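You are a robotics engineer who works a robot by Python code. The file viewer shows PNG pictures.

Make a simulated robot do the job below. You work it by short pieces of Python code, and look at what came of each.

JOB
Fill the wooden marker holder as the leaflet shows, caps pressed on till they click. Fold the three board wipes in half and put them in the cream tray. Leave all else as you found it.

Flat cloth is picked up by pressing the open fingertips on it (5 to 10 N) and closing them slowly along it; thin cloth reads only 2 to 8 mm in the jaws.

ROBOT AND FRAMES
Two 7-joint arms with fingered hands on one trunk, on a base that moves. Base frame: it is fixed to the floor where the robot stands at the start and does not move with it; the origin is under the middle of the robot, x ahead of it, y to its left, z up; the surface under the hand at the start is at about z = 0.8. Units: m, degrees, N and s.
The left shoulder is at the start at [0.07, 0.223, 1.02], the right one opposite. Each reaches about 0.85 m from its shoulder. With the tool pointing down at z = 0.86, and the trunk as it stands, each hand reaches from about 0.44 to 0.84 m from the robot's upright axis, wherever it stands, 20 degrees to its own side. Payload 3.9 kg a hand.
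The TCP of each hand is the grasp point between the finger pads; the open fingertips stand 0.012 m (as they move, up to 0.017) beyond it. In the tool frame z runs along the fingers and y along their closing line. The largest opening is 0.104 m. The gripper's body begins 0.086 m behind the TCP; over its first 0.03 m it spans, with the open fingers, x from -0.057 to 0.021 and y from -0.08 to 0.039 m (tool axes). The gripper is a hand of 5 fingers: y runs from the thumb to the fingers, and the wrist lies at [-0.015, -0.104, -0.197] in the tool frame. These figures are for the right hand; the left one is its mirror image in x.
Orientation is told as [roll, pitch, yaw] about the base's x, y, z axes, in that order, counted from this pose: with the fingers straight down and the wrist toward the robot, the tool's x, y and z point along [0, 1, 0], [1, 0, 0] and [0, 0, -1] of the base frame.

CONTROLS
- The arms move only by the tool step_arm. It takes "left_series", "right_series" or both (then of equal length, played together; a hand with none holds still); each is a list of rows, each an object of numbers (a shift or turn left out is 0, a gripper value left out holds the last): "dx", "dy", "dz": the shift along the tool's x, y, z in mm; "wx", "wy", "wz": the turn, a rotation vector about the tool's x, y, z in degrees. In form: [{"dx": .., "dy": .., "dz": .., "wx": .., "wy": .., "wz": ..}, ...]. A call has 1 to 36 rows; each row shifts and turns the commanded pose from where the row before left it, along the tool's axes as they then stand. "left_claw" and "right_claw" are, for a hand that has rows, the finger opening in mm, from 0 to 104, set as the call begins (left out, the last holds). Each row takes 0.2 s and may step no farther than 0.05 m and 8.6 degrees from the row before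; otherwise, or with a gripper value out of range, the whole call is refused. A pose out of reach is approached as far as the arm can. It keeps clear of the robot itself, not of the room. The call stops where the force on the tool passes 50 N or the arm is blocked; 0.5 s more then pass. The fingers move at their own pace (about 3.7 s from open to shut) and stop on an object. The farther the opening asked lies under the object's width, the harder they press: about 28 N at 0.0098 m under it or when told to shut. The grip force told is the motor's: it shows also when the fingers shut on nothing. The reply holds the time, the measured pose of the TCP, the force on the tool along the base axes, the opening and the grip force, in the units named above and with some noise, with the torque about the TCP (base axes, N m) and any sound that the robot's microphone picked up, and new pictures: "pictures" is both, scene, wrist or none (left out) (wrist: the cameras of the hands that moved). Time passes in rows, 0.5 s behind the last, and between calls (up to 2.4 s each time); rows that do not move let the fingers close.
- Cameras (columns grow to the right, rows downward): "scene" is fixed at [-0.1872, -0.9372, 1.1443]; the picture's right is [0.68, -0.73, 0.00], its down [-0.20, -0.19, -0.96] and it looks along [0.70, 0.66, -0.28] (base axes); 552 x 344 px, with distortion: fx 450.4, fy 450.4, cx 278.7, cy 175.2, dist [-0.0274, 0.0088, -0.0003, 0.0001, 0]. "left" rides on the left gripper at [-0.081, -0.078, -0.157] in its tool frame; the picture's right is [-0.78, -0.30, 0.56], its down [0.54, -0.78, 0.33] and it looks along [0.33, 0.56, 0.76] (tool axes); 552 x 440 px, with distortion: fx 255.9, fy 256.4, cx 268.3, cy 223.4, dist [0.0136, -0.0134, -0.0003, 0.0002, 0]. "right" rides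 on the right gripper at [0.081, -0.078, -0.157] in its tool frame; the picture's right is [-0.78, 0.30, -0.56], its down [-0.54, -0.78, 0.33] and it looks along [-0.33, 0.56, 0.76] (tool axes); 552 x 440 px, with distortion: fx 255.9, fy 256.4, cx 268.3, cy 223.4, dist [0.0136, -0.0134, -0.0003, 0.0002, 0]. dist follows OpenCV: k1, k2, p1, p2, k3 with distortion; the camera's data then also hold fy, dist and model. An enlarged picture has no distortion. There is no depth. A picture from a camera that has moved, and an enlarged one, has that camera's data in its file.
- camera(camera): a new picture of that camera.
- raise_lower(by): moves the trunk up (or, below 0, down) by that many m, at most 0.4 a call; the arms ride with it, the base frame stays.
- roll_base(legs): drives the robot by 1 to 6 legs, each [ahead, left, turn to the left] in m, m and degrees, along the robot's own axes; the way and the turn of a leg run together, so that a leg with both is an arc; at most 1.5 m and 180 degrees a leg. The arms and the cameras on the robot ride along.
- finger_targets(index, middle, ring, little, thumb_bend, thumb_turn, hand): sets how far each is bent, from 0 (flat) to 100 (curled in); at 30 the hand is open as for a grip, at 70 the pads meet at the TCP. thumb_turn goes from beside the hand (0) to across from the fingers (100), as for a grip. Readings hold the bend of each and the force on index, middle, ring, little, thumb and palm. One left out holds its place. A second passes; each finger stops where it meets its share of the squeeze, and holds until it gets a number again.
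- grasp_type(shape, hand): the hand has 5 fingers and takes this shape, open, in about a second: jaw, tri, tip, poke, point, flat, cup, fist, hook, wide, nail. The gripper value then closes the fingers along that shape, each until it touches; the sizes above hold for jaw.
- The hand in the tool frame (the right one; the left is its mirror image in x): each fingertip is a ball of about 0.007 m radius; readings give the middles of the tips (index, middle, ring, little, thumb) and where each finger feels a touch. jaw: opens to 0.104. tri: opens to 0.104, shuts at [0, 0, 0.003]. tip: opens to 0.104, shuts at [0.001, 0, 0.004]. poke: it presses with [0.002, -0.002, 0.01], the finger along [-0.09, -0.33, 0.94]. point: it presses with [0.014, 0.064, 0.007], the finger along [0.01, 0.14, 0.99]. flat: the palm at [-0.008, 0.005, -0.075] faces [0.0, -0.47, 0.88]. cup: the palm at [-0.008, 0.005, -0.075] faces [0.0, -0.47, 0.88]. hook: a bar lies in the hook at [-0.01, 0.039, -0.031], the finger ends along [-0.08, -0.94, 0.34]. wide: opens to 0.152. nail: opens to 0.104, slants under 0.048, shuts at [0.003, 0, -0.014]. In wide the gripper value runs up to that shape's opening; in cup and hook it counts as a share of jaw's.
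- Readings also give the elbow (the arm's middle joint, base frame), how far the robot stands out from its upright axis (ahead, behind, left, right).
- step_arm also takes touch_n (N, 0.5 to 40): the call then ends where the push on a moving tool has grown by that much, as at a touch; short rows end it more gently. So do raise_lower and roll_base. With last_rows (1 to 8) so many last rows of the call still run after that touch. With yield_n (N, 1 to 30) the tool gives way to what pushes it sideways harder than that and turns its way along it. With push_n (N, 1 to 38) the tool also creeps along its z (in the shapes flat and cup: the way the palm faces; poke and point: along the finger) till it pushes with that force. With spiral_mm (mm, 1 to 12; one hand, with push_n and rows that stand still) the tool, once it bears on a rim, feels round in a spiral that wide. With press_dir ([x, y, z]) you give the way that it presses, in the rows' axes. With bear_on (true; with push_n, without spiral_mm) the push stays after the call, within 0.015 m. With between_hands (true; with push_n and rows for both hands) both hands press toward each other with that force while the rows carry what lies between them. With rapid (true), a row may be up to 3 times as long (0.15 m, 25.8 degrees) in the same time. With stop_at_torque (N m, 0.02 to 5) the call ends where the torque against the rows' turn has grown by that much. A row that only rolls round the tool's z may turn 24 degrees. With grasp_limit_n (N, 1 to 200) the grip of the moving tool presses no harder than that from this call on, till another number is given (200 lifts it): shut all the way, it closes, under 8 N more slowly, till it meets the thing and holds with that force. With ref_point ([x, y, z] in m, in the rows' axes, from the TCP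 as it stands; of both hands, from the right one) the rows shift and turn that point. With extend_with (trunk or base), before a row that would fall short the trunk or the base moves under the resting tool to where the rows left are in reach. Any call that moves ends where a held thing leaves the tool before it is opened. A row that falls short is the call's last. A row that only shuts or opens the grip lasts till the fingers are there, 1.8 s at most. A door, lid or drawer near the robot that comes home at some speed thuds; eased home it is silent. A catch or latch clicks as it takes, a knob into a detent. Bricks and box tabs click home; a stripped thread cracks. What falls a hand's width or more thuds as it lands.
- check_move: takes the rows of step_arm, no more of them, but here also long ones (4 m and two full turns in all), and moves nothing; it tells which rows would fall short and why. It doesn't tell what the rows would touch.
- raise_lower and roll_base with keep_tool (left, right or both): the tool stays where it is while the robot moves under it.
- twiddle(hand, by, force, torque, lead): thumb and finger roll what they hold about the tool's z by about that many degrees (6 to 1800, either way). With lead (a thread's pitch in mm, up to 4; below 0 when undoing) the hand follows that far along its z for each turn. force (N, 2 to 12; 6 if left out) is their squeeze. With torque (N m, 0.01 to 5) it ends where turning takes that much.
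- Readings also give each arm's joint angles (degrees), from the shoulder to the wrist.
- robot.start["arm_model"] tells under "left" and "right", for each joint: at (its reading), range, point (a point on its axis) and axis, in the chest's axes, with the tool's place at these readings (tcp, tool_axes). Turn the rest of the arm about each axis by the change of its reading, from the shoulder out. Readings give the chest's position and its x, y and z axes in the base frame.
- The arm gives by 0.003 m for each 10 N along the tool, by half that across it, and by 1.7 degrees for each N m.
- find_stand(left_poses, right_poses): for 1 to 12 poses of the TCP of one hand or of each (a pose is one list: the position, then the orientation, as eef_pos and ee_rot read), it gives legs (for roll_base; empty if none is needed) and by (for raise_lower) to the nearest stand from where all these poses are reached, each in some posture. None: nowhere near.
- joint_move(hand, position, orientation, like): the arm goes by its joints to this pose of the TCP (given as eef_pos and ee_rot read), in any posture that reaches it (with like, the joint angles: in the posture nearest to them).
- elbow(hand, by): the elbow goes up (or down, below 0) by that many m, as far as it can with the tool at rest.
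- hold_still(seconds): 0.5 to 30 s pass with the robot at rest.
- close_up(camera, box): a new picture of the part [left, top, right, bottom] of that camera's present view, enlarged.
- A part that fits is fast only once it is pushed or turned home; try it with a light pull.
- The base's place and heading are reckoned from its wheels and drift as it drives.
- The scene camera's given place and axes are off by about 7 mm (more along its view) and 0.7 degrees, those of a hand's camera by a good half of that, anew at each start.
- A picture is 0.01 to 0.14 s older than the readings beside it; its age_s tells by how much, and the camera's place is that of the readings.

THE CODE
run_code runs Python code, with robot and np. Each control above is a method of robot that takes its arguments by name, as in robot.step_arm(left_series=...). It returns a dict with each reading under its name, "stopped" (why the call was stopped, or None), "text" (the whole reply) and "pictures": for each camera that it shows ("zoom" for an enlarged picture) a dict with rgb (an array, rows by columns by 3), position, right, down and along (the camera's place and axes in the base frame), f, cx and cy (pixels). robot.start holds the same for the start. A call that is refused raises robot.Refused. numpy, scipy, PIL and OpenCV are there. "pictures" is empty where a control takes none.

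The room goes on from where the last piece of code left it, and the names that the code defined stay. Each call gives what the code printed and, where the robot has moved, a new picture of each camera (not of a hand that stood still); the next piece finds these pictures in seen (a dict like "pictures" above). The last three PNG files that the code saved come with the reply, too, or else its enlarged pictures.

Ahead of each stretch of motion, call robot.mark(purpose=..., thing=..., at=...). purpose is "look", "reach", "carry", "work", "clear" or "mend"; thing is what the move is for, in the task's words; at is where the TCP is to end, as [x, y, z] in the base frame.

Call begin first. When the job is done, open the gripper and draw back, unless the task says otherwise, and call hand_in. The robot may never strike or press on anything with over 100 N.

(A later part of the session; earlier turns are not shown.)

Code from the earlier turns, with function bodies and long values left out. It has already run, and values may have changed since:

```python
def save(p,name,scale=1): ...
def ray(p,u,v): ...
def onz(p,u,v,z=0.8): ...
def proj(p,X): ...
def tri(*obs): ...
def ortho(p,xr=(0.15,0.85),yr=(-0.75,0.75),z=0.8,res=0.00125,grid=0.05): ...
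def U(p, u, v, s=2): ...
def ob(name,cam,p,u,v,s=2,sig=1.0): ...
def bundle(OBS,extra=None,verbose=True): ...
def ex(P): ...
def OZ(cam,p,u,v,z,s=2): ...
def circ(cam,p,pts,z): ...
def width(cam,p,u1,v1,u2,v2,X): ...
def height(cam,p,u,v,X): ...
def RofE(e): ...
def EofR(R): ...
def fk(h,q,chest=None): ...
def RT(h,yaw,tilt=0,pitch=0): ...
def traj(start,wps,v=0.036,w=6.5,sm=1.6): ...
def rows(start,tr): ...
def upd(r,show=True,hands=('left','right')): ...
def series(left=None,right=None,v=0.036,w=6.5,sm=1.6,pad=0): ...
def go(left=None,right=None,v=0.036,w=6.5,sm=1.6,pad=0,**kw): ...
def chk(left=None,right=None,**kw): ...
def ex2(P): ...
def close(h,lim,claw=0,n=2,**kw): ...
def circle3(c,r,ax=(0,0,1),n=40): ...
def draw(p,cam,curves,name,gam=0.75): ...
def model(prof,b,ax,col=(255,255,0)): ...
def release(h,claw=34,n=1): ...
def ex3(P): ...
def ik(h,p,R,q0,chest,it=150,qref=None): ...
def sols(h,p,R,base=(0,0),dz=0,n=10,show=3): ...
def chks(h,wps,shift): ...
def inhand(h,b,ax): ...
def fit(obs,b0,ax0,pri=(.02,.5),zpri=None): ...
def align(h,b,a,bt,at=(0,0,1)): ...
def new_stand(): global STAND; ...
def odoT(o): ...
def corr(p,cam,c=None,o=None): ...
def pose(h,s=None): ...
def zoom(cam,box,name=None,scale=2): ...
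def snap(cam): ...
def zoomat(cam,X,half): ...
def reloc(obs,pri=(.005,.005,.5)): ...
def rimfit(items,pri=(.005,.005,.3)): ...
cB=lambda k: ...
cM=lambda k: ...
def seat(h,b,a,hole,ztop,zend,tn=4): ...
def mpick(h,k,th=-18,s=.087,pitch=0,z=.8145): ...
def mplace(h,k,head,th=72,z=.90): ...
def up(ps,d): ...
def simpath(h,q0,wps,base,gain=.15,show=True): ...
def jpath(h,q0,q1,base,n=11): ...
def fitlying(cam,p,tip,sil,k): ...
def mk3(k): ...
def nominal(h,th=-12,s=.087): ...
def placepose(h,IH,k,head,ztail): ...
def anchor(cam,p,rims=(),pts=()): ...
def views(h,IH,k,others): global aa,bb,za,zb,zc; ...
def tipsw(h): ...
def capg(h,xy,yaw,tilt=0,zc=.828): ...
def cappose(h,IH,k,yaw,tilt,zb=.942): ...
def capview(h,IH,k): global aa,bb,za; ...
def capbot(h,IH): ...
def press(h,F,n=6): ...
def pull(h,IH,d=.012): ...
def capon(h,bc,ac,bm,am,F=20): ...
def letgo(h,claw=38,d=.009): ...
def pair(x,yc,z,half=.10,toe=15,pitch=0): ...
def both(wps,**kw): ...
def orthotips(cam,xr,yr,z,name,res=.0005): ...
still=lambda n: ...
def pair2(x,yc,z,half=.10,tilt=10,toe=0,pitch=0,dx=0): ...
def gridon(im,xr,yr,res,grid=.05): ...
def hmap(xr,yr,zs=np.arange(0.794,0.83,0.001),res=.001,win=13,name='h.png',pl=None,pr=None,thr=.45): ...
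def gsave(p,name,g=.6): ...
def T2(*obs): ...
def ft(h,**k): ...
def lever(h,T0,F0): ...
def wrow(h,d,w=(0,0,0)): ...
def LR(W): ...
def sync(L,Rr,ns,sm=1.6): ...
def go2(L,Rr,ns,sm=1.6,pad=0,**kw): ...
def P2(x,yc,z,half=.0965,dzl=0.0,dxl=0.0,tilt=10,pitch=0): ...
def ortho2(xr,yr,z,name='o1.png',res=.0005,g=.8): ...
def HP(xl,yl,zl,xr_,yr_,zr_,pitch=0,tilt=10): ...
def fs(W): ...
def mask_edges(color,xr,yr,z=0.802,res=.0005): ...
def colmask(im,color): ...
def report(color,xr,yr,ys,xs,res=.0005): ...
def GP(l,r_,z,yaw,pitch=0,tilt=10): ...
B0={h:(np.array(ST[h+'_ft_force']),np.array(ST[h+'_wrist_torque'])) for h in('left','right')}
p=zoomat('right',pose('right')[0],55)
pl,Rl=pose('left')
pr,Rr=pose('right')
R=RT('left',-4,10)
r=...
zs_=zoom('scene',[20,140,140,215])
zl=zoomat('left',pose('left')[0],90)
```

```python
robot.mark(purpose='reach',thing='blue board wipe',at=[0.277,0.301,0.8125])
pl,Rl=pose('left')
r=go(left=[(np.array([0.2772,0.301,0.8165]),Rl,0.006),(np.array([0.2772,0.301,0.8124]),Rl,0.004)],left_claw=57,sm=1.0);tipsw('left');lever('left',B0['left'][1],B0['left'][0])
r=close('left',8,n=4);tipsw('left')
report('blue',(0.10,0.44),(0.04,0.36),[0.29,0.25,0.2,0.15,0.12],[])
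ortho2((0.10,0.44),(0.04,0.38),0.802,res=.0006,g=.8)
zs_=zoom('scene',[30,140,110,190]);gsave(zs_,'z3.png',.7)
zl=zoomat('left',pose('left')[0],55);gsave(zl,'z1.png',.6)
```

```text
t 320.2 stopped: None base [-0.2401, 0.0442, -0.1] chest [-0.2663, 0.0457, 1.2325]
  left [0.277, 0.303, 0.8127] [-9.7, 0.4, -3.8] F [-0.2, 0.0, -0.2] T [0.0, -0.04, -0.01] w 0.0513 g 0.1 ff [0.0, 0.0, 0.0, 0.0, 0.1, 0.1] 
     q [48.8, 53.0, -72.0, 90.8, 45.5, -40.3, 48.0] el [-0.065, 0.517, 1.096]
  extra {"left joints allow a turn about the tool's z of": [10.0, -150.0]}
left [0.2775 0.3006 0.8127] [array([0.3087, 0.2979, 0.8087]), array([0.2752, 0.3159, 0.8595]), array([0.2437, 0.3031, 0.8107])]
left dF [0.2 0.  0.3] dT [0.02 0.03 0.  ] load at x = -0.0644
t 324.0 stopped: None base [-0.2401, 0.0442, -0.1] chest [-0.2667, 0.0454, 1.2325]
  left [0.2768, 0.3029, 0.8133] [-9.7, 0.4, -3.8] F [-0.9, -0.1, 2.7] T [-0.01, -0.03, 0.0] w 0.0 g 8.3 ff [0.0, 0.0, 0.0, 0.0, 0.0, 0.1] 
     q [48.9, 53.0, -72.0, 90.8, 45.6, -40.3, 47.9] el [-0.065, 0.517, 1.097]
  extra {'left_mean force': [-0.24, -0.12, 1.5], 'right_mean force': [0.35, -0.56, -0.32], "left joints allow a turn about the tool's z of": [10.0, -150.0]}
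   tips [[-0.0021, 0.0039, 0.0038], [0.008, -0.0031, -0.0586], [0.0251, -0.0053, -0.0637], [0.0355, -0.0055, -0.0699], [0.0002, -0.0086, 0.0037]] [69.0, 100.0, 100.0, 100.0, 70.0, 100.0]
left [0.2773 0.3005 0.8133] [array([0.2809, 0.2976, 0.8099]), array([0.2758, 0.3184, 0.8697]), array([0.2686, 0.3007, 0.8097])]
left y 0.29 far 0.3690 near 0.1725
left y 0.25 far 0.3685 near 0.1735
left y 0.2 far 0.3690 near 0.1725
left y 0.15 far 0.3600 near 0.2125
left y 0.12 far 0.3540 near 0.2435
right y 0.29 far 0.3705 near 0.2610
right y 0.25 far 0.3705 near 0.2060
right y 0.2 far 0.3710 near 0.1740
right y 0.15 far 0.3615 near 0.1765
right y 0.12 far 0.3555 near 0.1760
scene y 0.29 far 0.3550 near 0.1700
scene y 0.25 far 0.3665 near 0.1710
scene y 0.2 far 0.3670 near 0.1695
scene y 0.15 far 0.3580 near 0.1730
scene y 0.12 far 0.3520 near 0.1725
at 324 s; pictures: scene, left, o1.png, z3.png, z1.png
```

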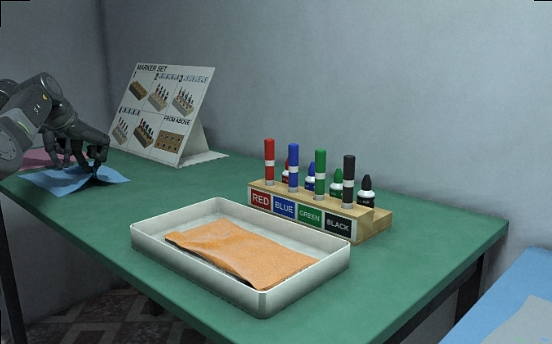

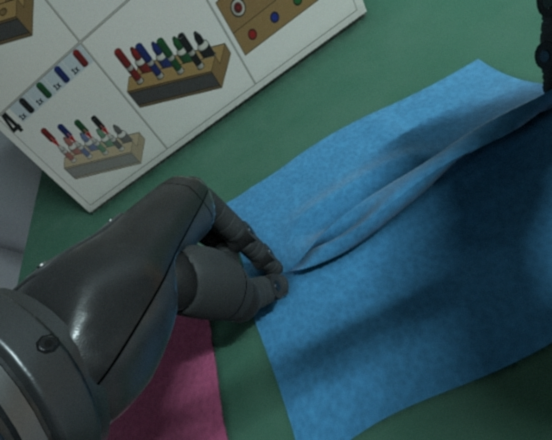

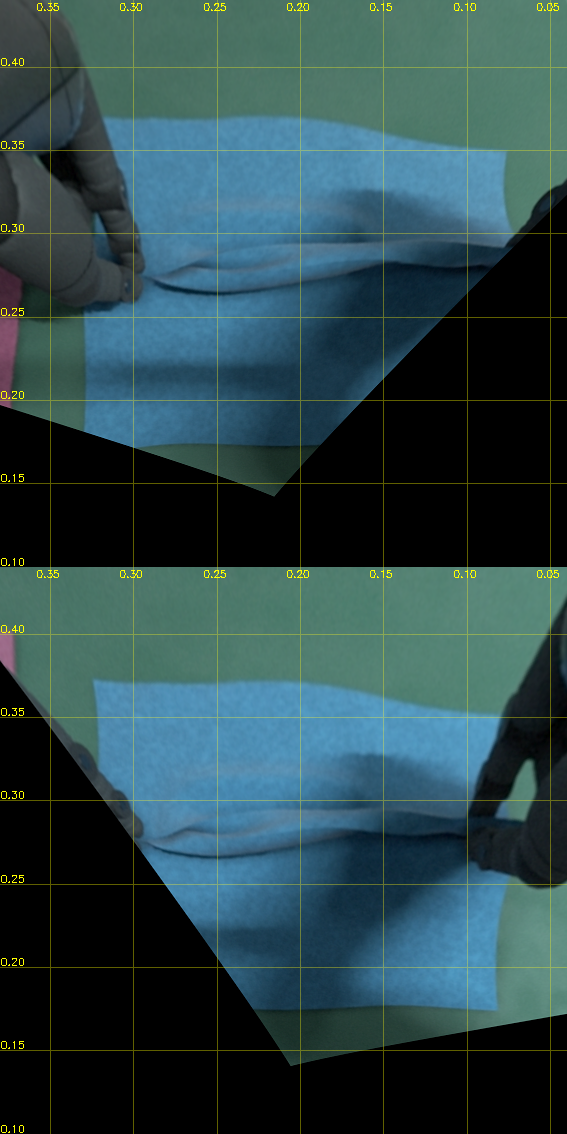

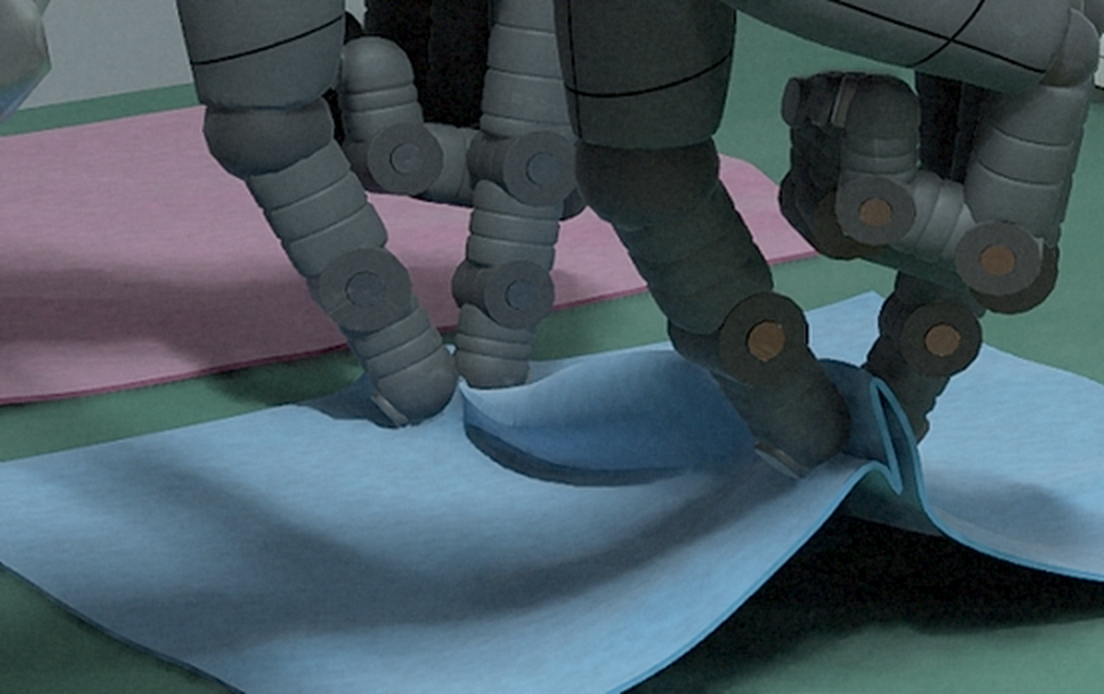

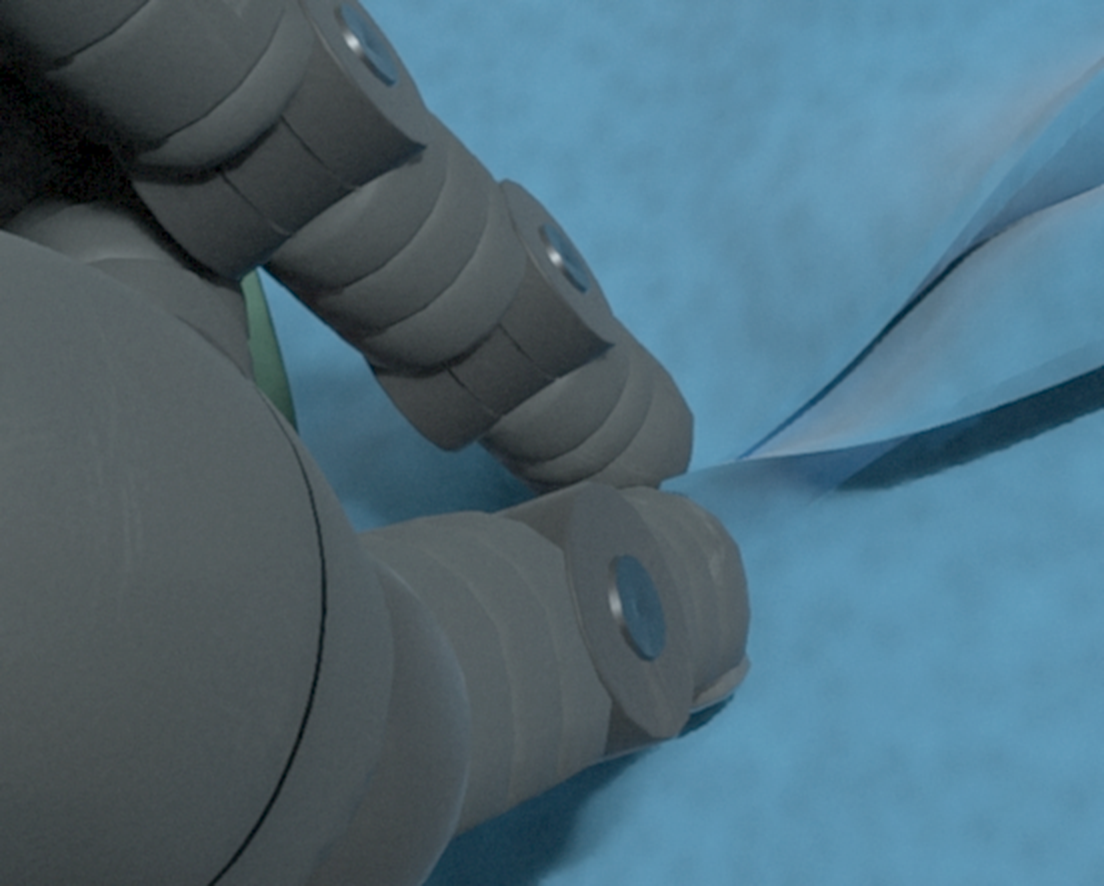

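```python
robot.mark(purpose='mend',thing='blue board wipe',at=[0.274,0.298,0.826])
pl,Rl=pose('left')
r=go(left=[(pl+[0,0,0.004],Rl,0.004),(np.array([0.274,0.298,0.828]),Rl,0.004)],left_claw=50,sm=1.0,pad=1);tipsw('left')
report('blue',(0.10,0.44),(0.04,0.36),[0.30,0.29,0.25,0.2],[0.2,0.35])
ortho2((0.10,0.44),(0.04,0.38),0.802,res=.0006,g=.8)
zs_=zoom('scene',[30,140,110,190]);gsave(zs_,'z3.png',.7)
zl=zoomat('left',pose('left')[0]+[0,-0.02,-0.02],90);gsave(zl,'z1.png',.6)
```

```text
t 325.3 stopped: None base [-0.2401, 0.0442, -0.1] chest [-0.2663, 0.0456, 1.2325]
  left [0.2734, 0.3011, 0.8267] [-9.7, 0.4, -3.8] F [-0.5, -0.3, -0.4] T [0.03, -0.08, 0.01] w 0.0507 g 0.0 ff [0.0, 0.0, 0.0, 0.1, 0.1, 0.0] 
     q [49.4, 54.2, -71.4, 93.5, 45.7, -42.2, 48.7] el [-0.067, 0.521, 1.102]
  extra {"left joints allow a turn about the tool's z of": [20.0, -160.0]}
left [0.2739 0.2987 0.8267] [array([0.3055, 0.2965, 0.8221]), array([0.2715, 0.3148, 0.8716]), array([0.2409, 0.301 , 0.8239])]
left y 0.3 far 0.3690 near 0.1710
left y 0.29 far 0.3695 near 0.1720
left y 0.25 far 0.3690 near 0.1735
left y 0.2 far 0.3695 near 0.1720
left x 0.2 left 0.3285 right 0.1505
left x 0.35 left 0.3530 right 0.0805
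right y 0.3 far 0.3705 near 0.2755
right y 0.29 far 0.3705 near 0.2615
right y 0.25 far 0.3705 near 0.2060
right y 0.2 far 0.3710 near 0.1740
right x 0.2 left 0.2455 right 0.0820
right x 0.35 left 0.3545 right 0.0460
scene y 0.3 far 0.3610 near 0.1685
scene y 0.29 far 0.3535 near 0.1695
scene y 0.25 far 0.3670 near 0.1710
scene y 0.2 far 0.3670 near 0.1700
scene x 0.2 left 0.3325 right 0.0875
scene x 0.35 left 0.3235 right 0.1020
at 325 s; pictures: scene, left, o1.png, z3.png, z1.png
```

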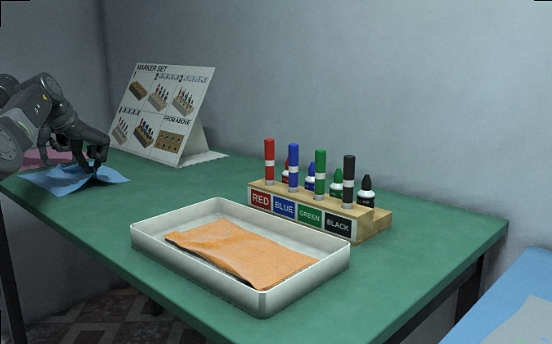

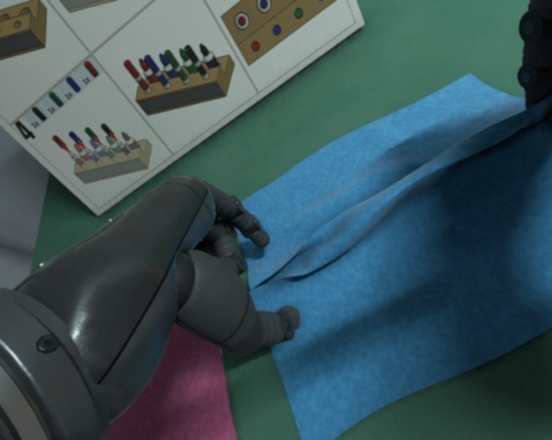

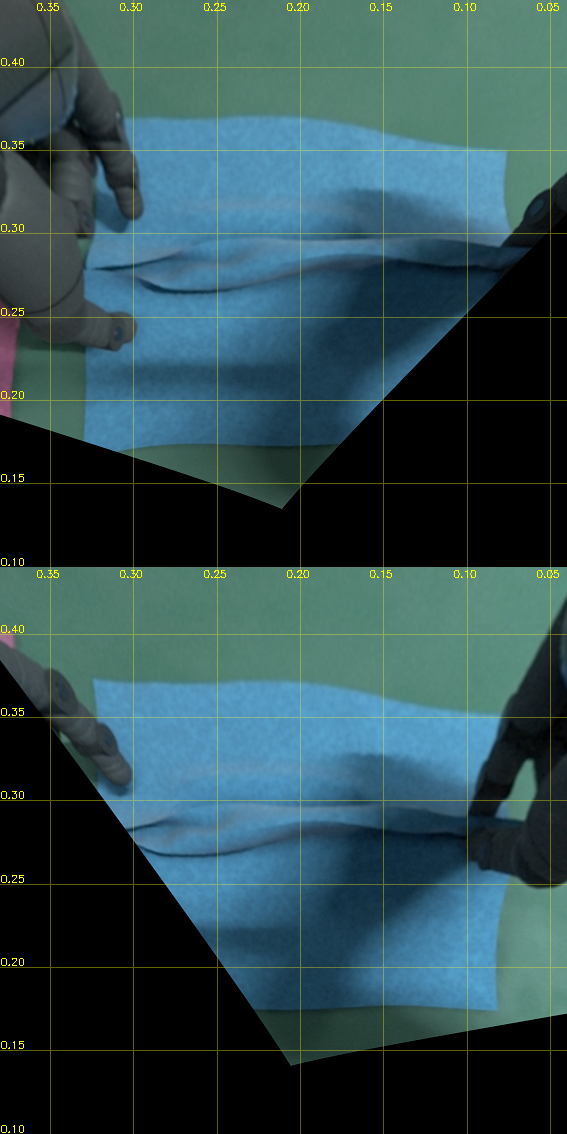

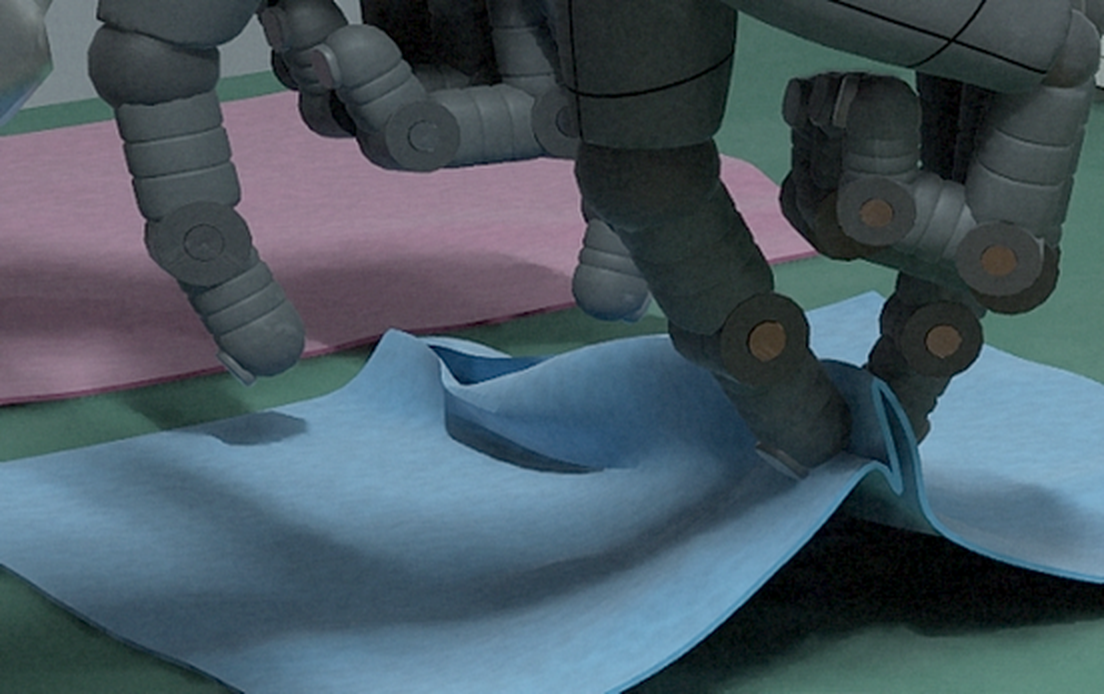

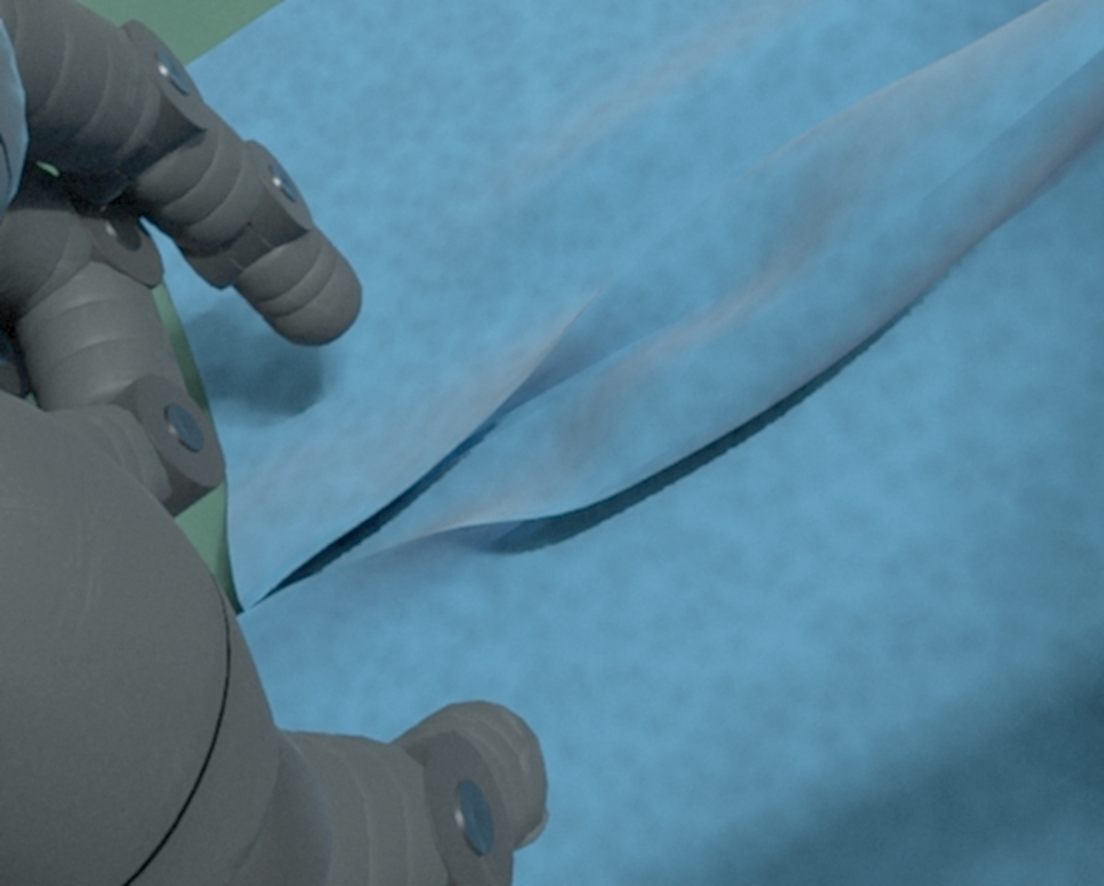

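```python
robot.mark(purpose='work',thing='blue board wipe',at=[0.267,0.103,0.888])
pr,Rr=pose('right')
r=go(right=[(pr+[0,0,0.044],Rr,0.012)])
report('blue',(0.10,0.44),(0.04,0.36),[0.30,0.29,0.25,0.2],[0.2,0.35])
ortho2((0.10,0.44),(0.04,0.38),0.802,res=.0006,g=.8)
zs_=zoom('scene',[20,135,130,204]);gsave(zs_,'z3.png',.7)
zl=zoomat('left',pose('left')[0]+[0,-0.03,-0.02],110);gsave(zl,'z1.png',.6)
```

```text
t 327.0 stopped: None base [-0.2401, 0.0442, -0.1] chest [-0.2662, 0.0456, 1.2325]
  right [0.2678, 0.1054, 0.8883] [10.1, 0.2, -3.9] F [0.2, -0.3, -0.4] T [0.07, 0.01, 0.04] w 0.0069 g 7.8 ff [0.0, 0.1, 0.0, 0.0, 0.1, 0.1] 
     q [39.6, 1.1, -50.4, 88.2, 5.5, -83.8, 59.4] el [-0.011, -0.171, 0.986]
  extra {"right joints allow a turn about the tool's z of": [50.0, -140.0]}
left y 0.3 far 0.3715 near 0.1665
left y 0.29 far 0.3695 near 0.1690
left y 0.25 far 0.3655 near 0.1760
left y 0.2 far 0.3635 near 0.1785
left x 0.2 left 0.3110 right 0.1505
left x 0.35 left 0.3535 right 0.1425
right y 0.3 far 0.3730 near 0.2515
right y 0.29 far 0.3715 near 0.2375
right y 0.25 far 0.3675 near 0.1815
right y 0.2 far 0.3650 near 0.1800
right x 0.2 left 0.2630 right 0.1315
right x 0.35 left 0.3600 right 0.0530
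scene y 0.3 far 0.3740 near 0.1635
scene y 0.29 far 0.3730 near 0.1665
scene y 0.25 far 0.3655 near 0.1735
scene y 0.2 far 0.3615 near 0.1765
scene x 0.2 left 0.3145 right 0.1250
scene x 0.35 left 0.3600 right 0.1470
at 327 s; pictures: scene, right, o1.png, z3.png, z1.png
```

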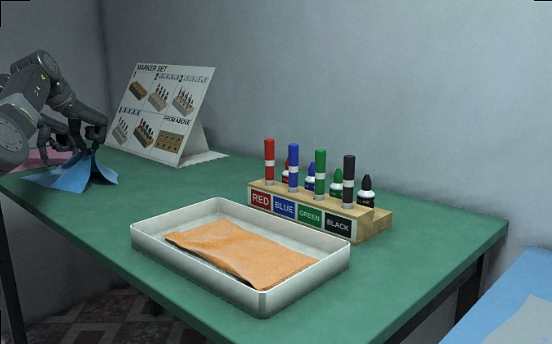

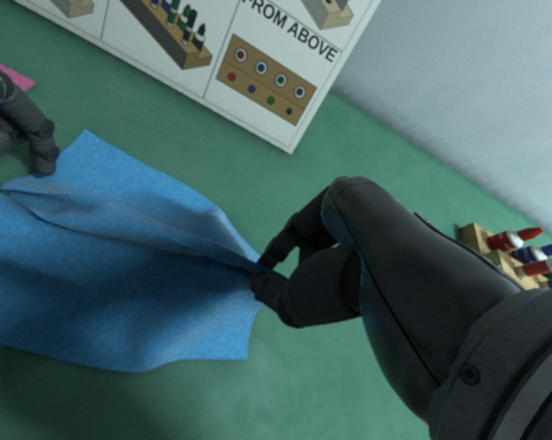

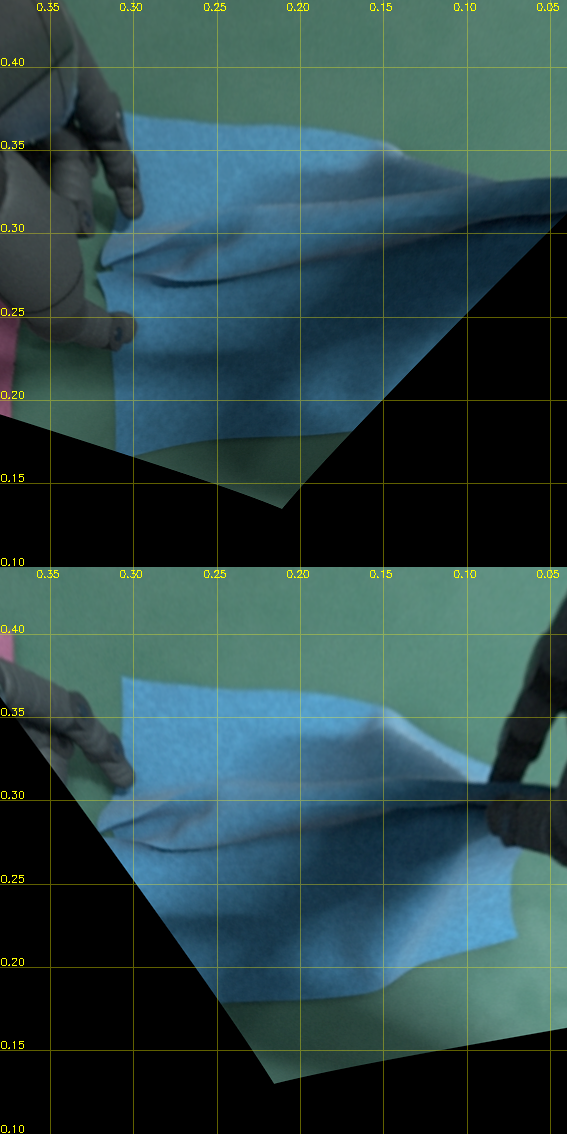

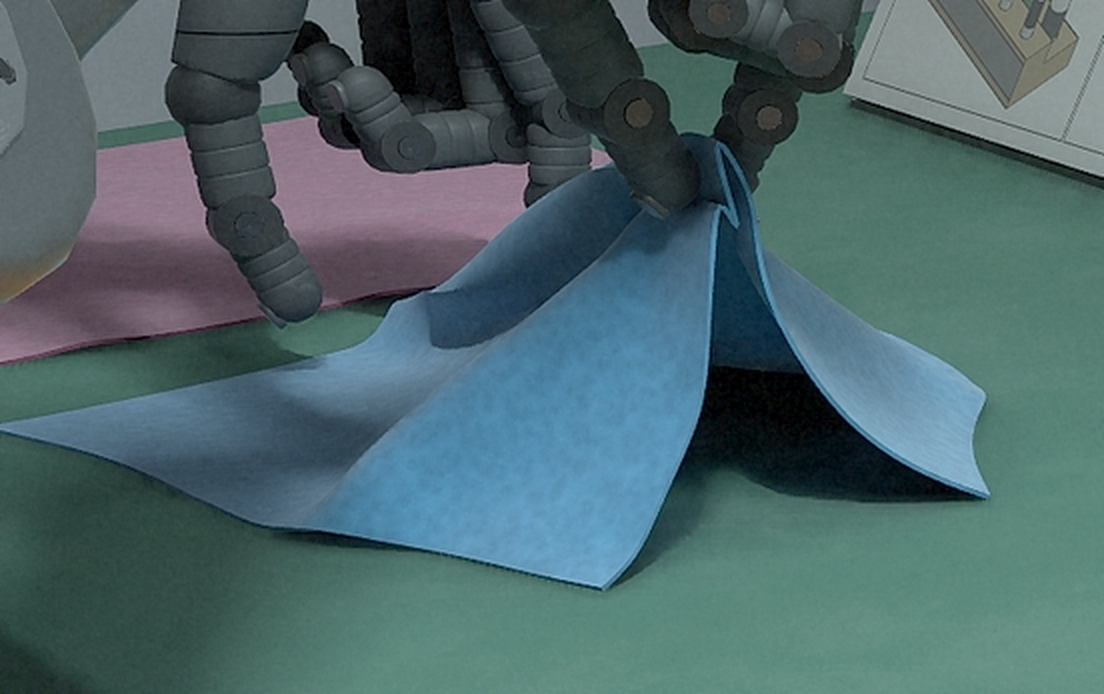

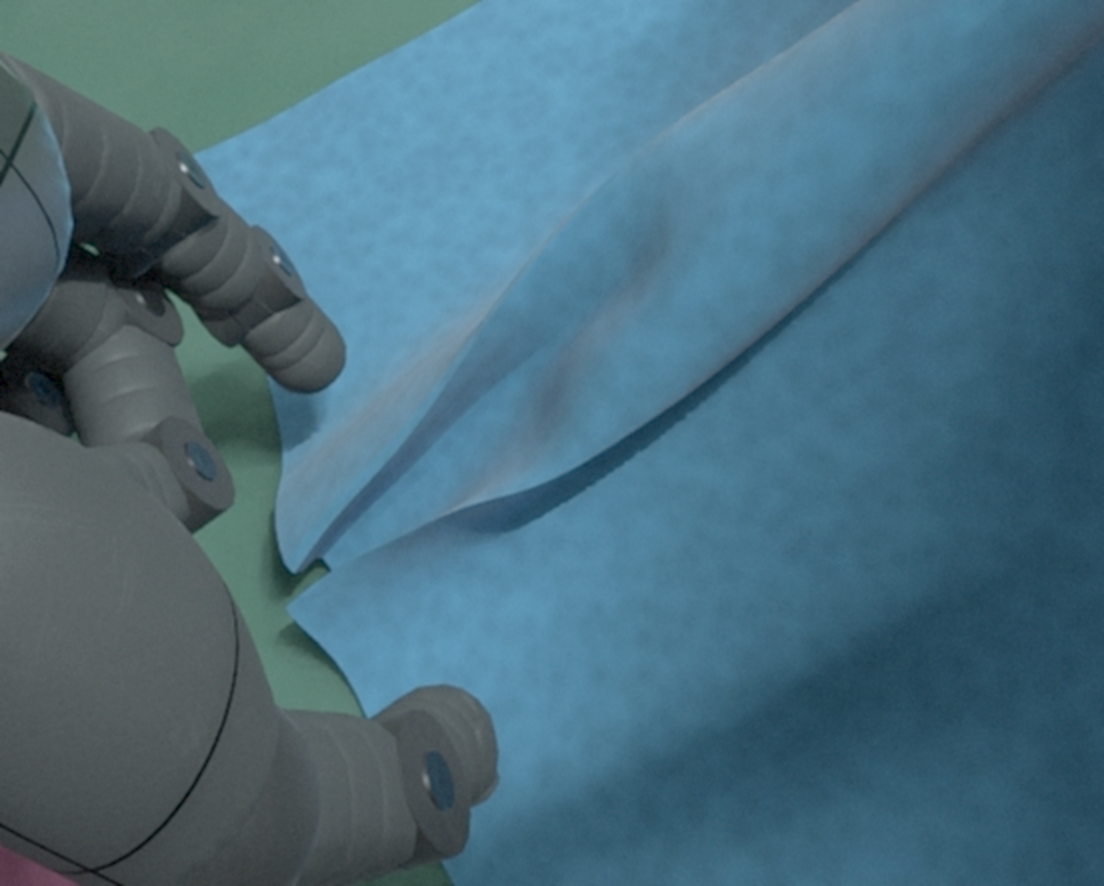

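```python
robot.mark(purpose='reach',thing='blue board wipe',at=[0.277,0.25,0.818])
R=RT('left',-3,16)
W=[(np.array([0.277,0.262,0.834]),R,0.014),(np.array([0.277,0.251,0.826]),R,0.008),(np.array([0.277,0.250,0.8175]),R,0.006)]
r=chk(left=W)
if 'every row is in reach' in r:
    r=go(left=W,sm=1.2);tipsw('left')
    zl=zoomat('left',pose('left')[0],90);gsave(zl,'z2.png',.6)
    r=close('left',8,n=4);tipsw('left')
    report('blue',(0.10,0.44),(0.04,0.36),[0.30,0.27,0.25,0.2],[])
    zs_=zoom('scene',[20,135,130,204]);gsave(zs_,'z3.png',.7)
    zl=zoomat('left',pose('left')[0],90);gsave(zl,'z1.png',.6)
```

```text
rows 8
every row is in reach
left fingertips at the last pose, as now bent (base frame): [[0.309, 0.249, 0.815], [0.274, 0.273, 0.862], [0.271, 0.292, 0.864], [0.271, 0.304, 0.868], [0.244, 0.253, 0.815]]
t 329.0 stopped: None base [-0.2401, 0.0442, -0.1] chest [-0.2662, 0.0455, 1.2325]
  left [0.276, 0.252, 0.8182] [-16.1, -0.2, -3.1] F [-0.4, -0.2, -0.3] T [0.01, -0.05, 0.01] w 0.0507 g 0.1 ff [0.0, 0.0, 0.1, 0.0, 0.1, 0.1] 
     q [46.7, 49.6, -69.6, 92.4, 44.0, -39.8, 53.2] el [-0.059, 0.504, 1.081]
  extra {"left joints allow a turn about the tool's z of": [20.0, -160.0]}
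left [0.2763 0.2496 0.8182] [array([0.308 , 0.2473, 0.814 ]), array([0.2736, 0.2706, 0.861 ]), array([0.2434, 0.2511, 0.8151])]
t 333.0 stopped: None base [-0.2401, 0.0442, -0.1] chest [-0.2662, 0.0454, 1.2325]
  left [0.2762, 0.2519, 0.818] [-16.2, -0.3, -3.1] F [-0.4, -0.4, -0.1] T [-0.02, -0.05, -0.01] w 0.0 g 8.3 ff [0.1, 0.0, 0.0, 0.1, 0.0, 0.0] 
     q [46.7, 49.6, -69.6, 92.4, 44.0, -39.7, 53.2] el [-0.059, 0.504, 1.081]
  extra {'left_mean force': [-0.35, -0.17, -0.03], 'right_mean force': [0.2, -0.22, -0.4], "left joints allow a turn about the tool's z of": [20.0, -160.0]}
   tips [[-0.0004, 0.0047, 0.0042], [0.0078, -0.003, -0.0572], [0.0246, -0.0069, -0.0642], [0.0363, -0.0073, -0.0695], [0.0007, -0.0099, 0.004]] [68.0, 100.0, 100.0, 100.0, 70.0, 100.0]
left [0.2765 0.2495 0.818 ] [array([0.2812, 0.2477, 0.8141]), array([0.2746, 0.2731, 0.8707]), array([0.2667, 0.2496, 0.8139])]
left y 0.3 far 0.3625 near 0.1875
left y 0.27 far 0.3150 near 0.1835
left y 0.25 far 0.3495 near 0.1865
left y 0.2 far 0.3505 near 0.1880
right y 0.3 far 0.3225 near 0.2510
right y 0.27 far 0.3555 near 0.2100
right y 0.25 far 0.3520 near 0.1890
right y 0.2 far 0.3520 near 0.1895
scene y 0.3 far 0.3635 near 0.1735
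scene y 0.27 far 0.3675 near 0.1810
scene y 0.25 far 0.3630 near 0.1845
scene y 0.2 far 0.3485 near 0.1865
at 333 s; pictures: scene, left, o2.png, z3.png, z1.png
```

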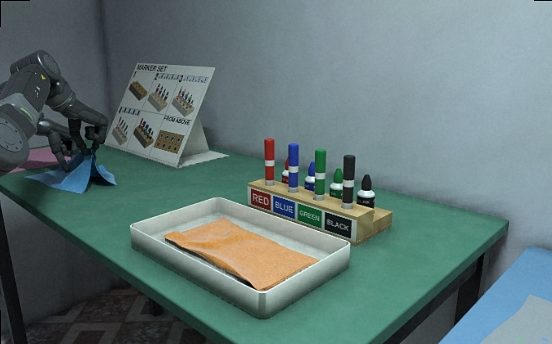

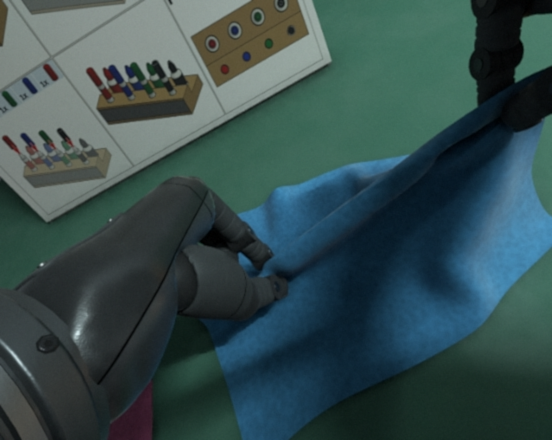

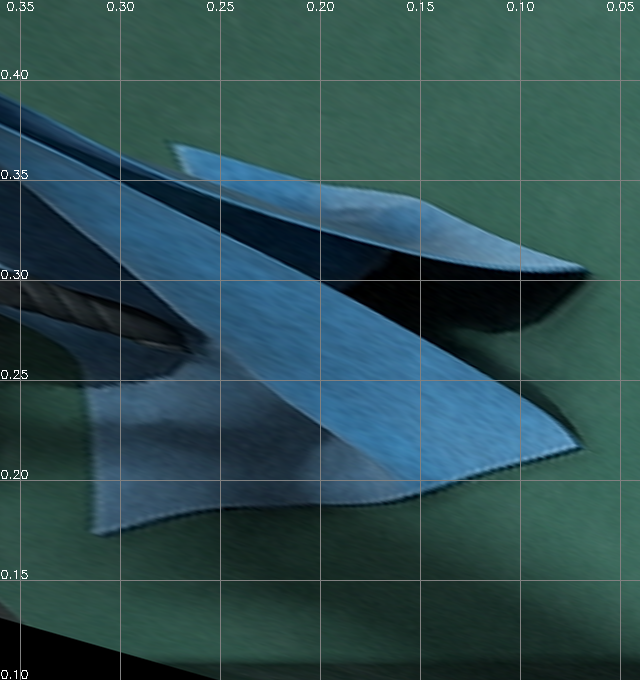

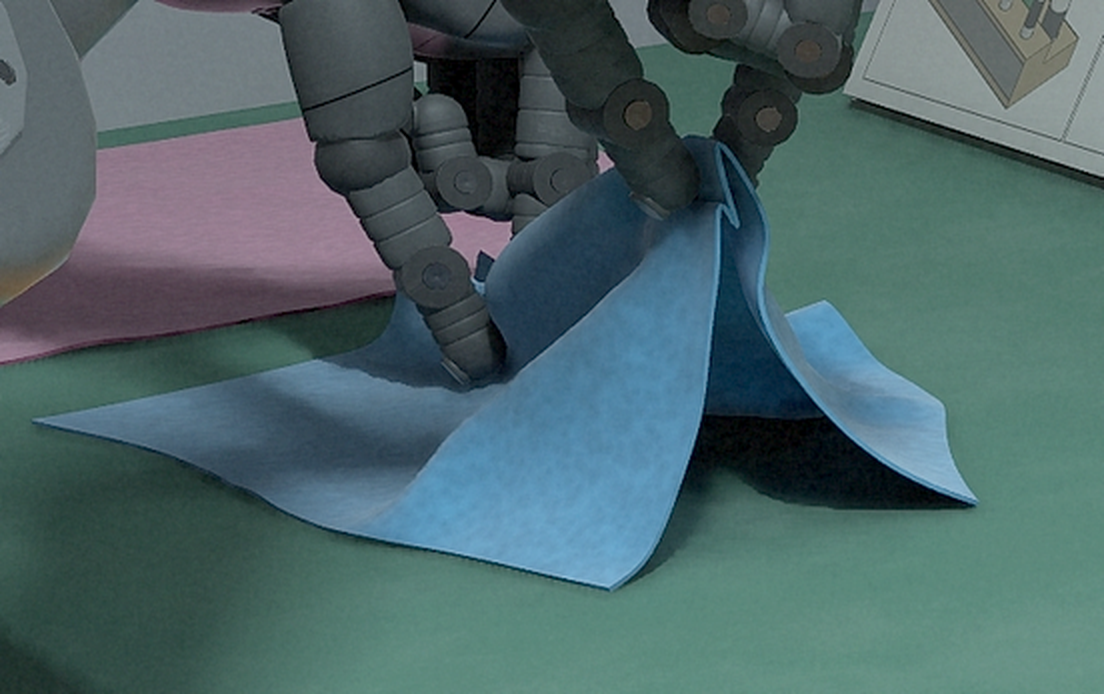

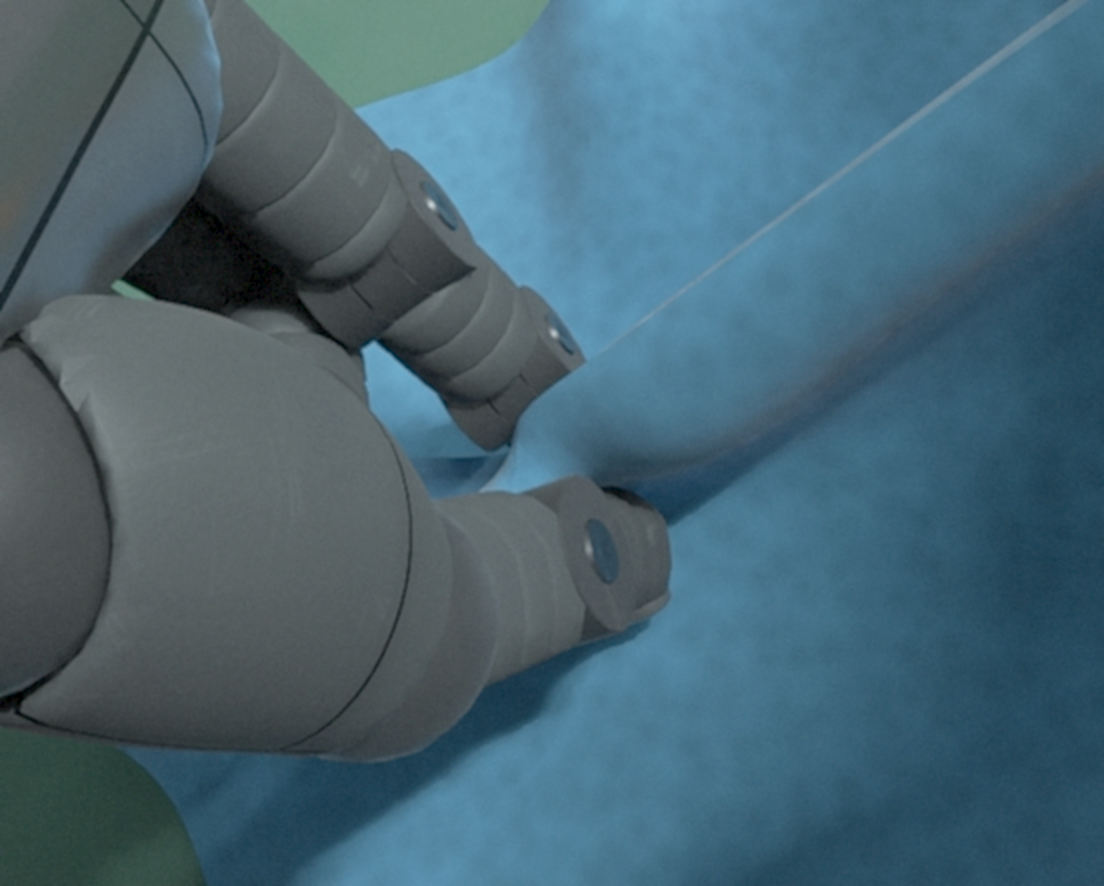

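```python
robot.mark(purpose='work',thing='blue board wipe',at=[0.27,0.105,0.972])
nL=[(np.array([0.275,0.262,0.862]),RT('left',-2,16)),(np.array([0.273,0.2665,0.915]),RT('left',0,16)),(np.array([0.272,0.266,0.968]),RT('left',0,16))]
nR=[(np.array([0.268,0.104,0.895]),RT('right',-3,13)),(np.array([0.270,0.105,0.922]),RT('right',0,16)),(np.array([0.272,0.105,0.974]),RT('right',0,16))]
r=go2(nL,nR,[3,3,3])
zs_=zoom('scene',[10,90,170,190]);gsave(zs_,'z3.png',.7)
```

```text
t 335.6 stopped: None base [-0.2401, 0.0442, -0.1] chest [-0.2662, 0.0455, 1.2326]
  left [0.2723, 0.2682, 0.968] [-16.0, 0.0, 0.3] F [-0.3, -0.4, -0.4] T [0.0, -0.04, 0.0] w 0.0 g 7.9 ff [0.0, 0.0, 0.1, 0.0, 0.0, 0.0] 
     q [59.0, 57.9, -63.8, 107.1, 55.4, -57.9, 55.5] el [-0.061, 0.535, 1.142]
  right [0.2719, 0.1082, 0.9739] [15.8, 0.2, 0.4] F [0.2, -0.2, -0.1] T [0.07, 0.04, 0.04] w 0.0069 g 8.4 ff [0.1, 0.0, 0.0, 0.0, 0.0, 0.1] 
     q [45.3, 1.8, -44.8, 94.8, 15.3, -89.2, 55.4] el [0.013, -0.176, 1.01]
  extra {"left joints allow a turn about the tool's z of": [190.0, -140.0], "right joints allow a turn about the tool's z of": [50.0, -140.0]}
at 336 s; pictures: scene, right, left, z3.png
```

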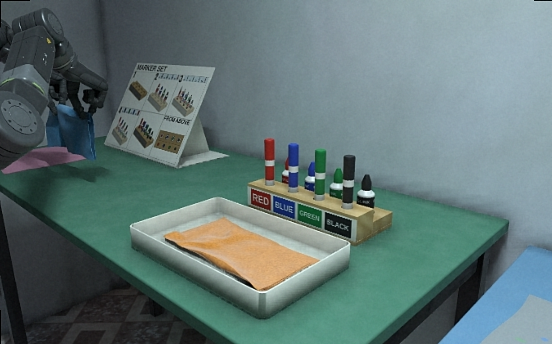

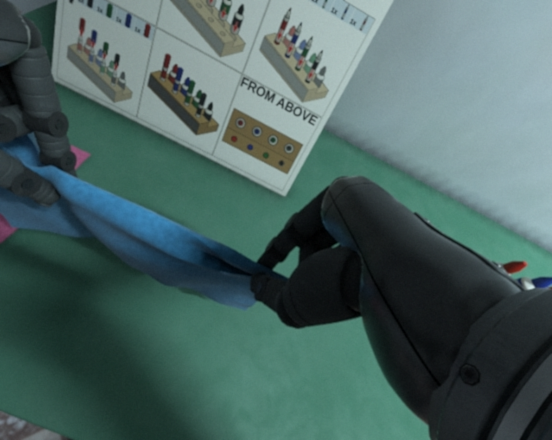

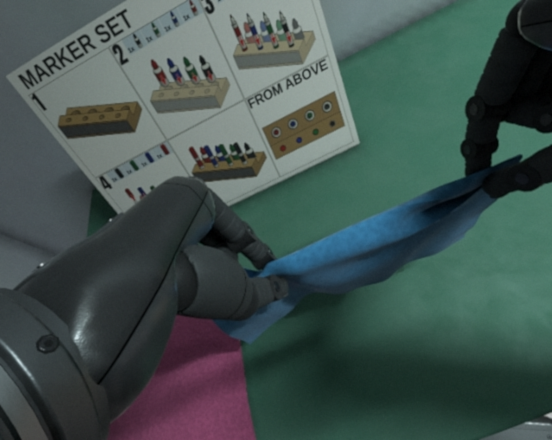

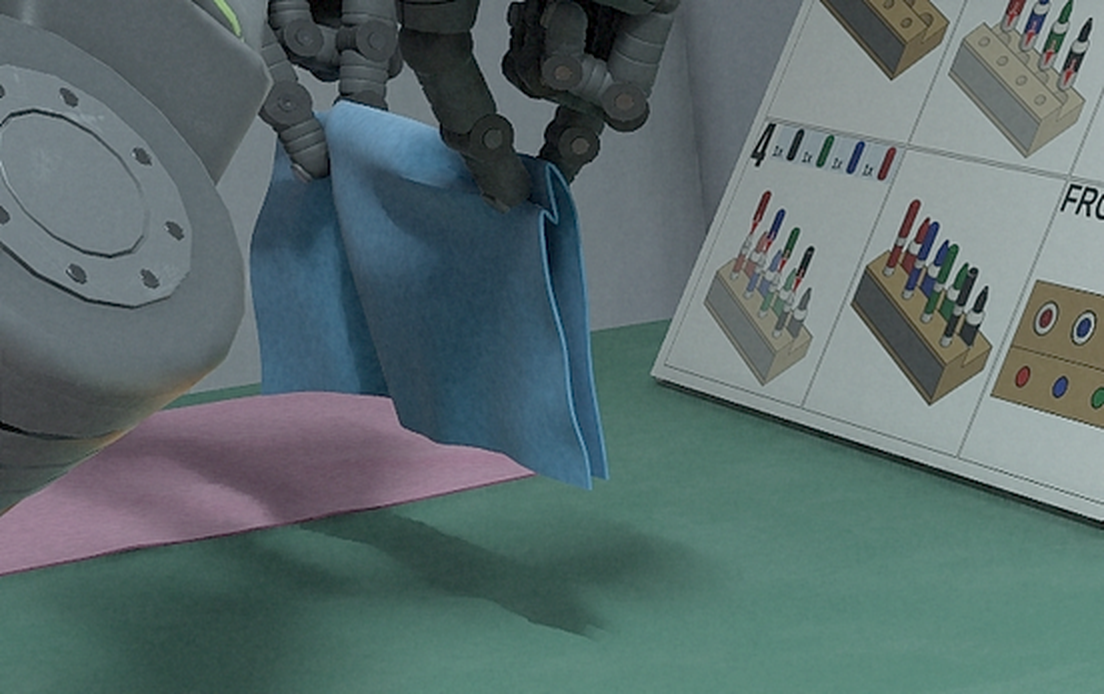

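```python
robot.mark(purpose='carry',thing='blue board wipe',at=[0.33,-0.52,0.978])
def BP(x,yr_,z,sep=.161,dzl=-.006,dxl=0,pitch=0,tilt=16): return (np.array([x+dxl,yr_+sep,z+dzl]),RT('left',0,tilt,pitch)),(np.array([x,yr_,z]),RT('right',0,tilt,pitch))
W=[BP(0.325,-0.186,0.982)]
S=sync([w[0] for w in W],[w[1] for w in W],[9],2);r=robot.check_move(**S);print(r['text'])
if 'every row is in reach' in r:
    r=go2([w[0] for w in W],[w[1] for w in W],[9],sm=2)
    r=robot.roll_base(legs=[[0,-0.334,0]]);upd(r);new_stand()
    zs_=zoom('scene',[150,90,370,228]);gsave(zs_,'z3.png',.7)
    ortho2((0.14,0.40),(-0.60,-0.24),0.807,res=.0005,g=1.0)
```

```text
every row is in reach
left fingertips at the last pose, as now bent (base frame): [[0.33, -0.024, 0.972], [0.323, 0.001, 1.029], [0.321, 0.02, 1.031], [0.32, 0.033, 1.034], [0.315, -0.022, 0.972]]
right fingertips at the last pose, as now bent (base frame): [[0.332, -0.183, 0.979], [0.323, -0.208, 1.036], [0.321, -0.226, 1.037], [0.319, -0.239, 1.038], [0.318, -0.184, 0.979]]
t 340.3 stopped: None base [-0.2401, 0.0442, -0.1] chest [-0.2654, 0.0422, 1.2327]
  left [0.3248, -0.0224, 0.976] [-16.0, 0.0, 0.3] F [-0.4, -0.7, -0.5] T [0.0, -0.06, 0.0] w 0.0 g 8.0 ff [0.0, 0.1, 0.0, 0.0, 0.0, 0.0] 
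     q [68.6, 11.2, -71.3, 82.2, 37.6, -72.1, 73.1] el [0.076, 0.311, 1.118]
  right [0.3249, -0.184, 0.9805] [16.2, -0.1, -0.1] F [0.2, 0.0, 0.4] T [0.09, 0.06, 0.08] w 0.0069 g 8.0 ff [0.0, 0.0, 0.0, 0.0, 0.0, 0.0] 
     q [42.1, 35.7, -26.1, 94.8, 45.5, -77.1, 32.0] el [-0.035, -0.363, 1.042]
  extra {"left joints allow a turn about the tool's z of": [110.0, -80.0], "right joints allow a turn about the tool's z of": [140.0, -110.0]}
t 343.3 stopped: None base [-0.2346, -0.2826, 0.2] chest [-0.2625, -0.2839, 1.2327]
  left [0.328, -0.3466, 0.9759] [-15.9, 0.0, 0.5] F [-0.3, -1.1, -0.5] T [0.03, -0.06, 0.01] w 0.0 g 7.7 ff [0.0, 0.0, 0.0, 0.1, 0.0, 0.1] 
     q [68.6, 11.1, -71.3, 82.1, 37.6, -72.1, 73.1] el [0.078, -0.013, 1.118]
  right [0.3282, -0.5085, 0.981] [16.3, -0.1, 0.0] F [0.3, 0.0, 0.2] T [0.08, 0.08, 0.06] w 0.0069 g 8.0 ff [0.0, 0.1, 0.0, 0.0, 0.1, 0.0] 
     q [42.0, 35.8, -26.1, 94.9, 45.6, -77.1, 32.0] el [-0.031, -0.688, 1.042]
at 344 s; pictures: scene, right, left, z3.png, o1.png
```

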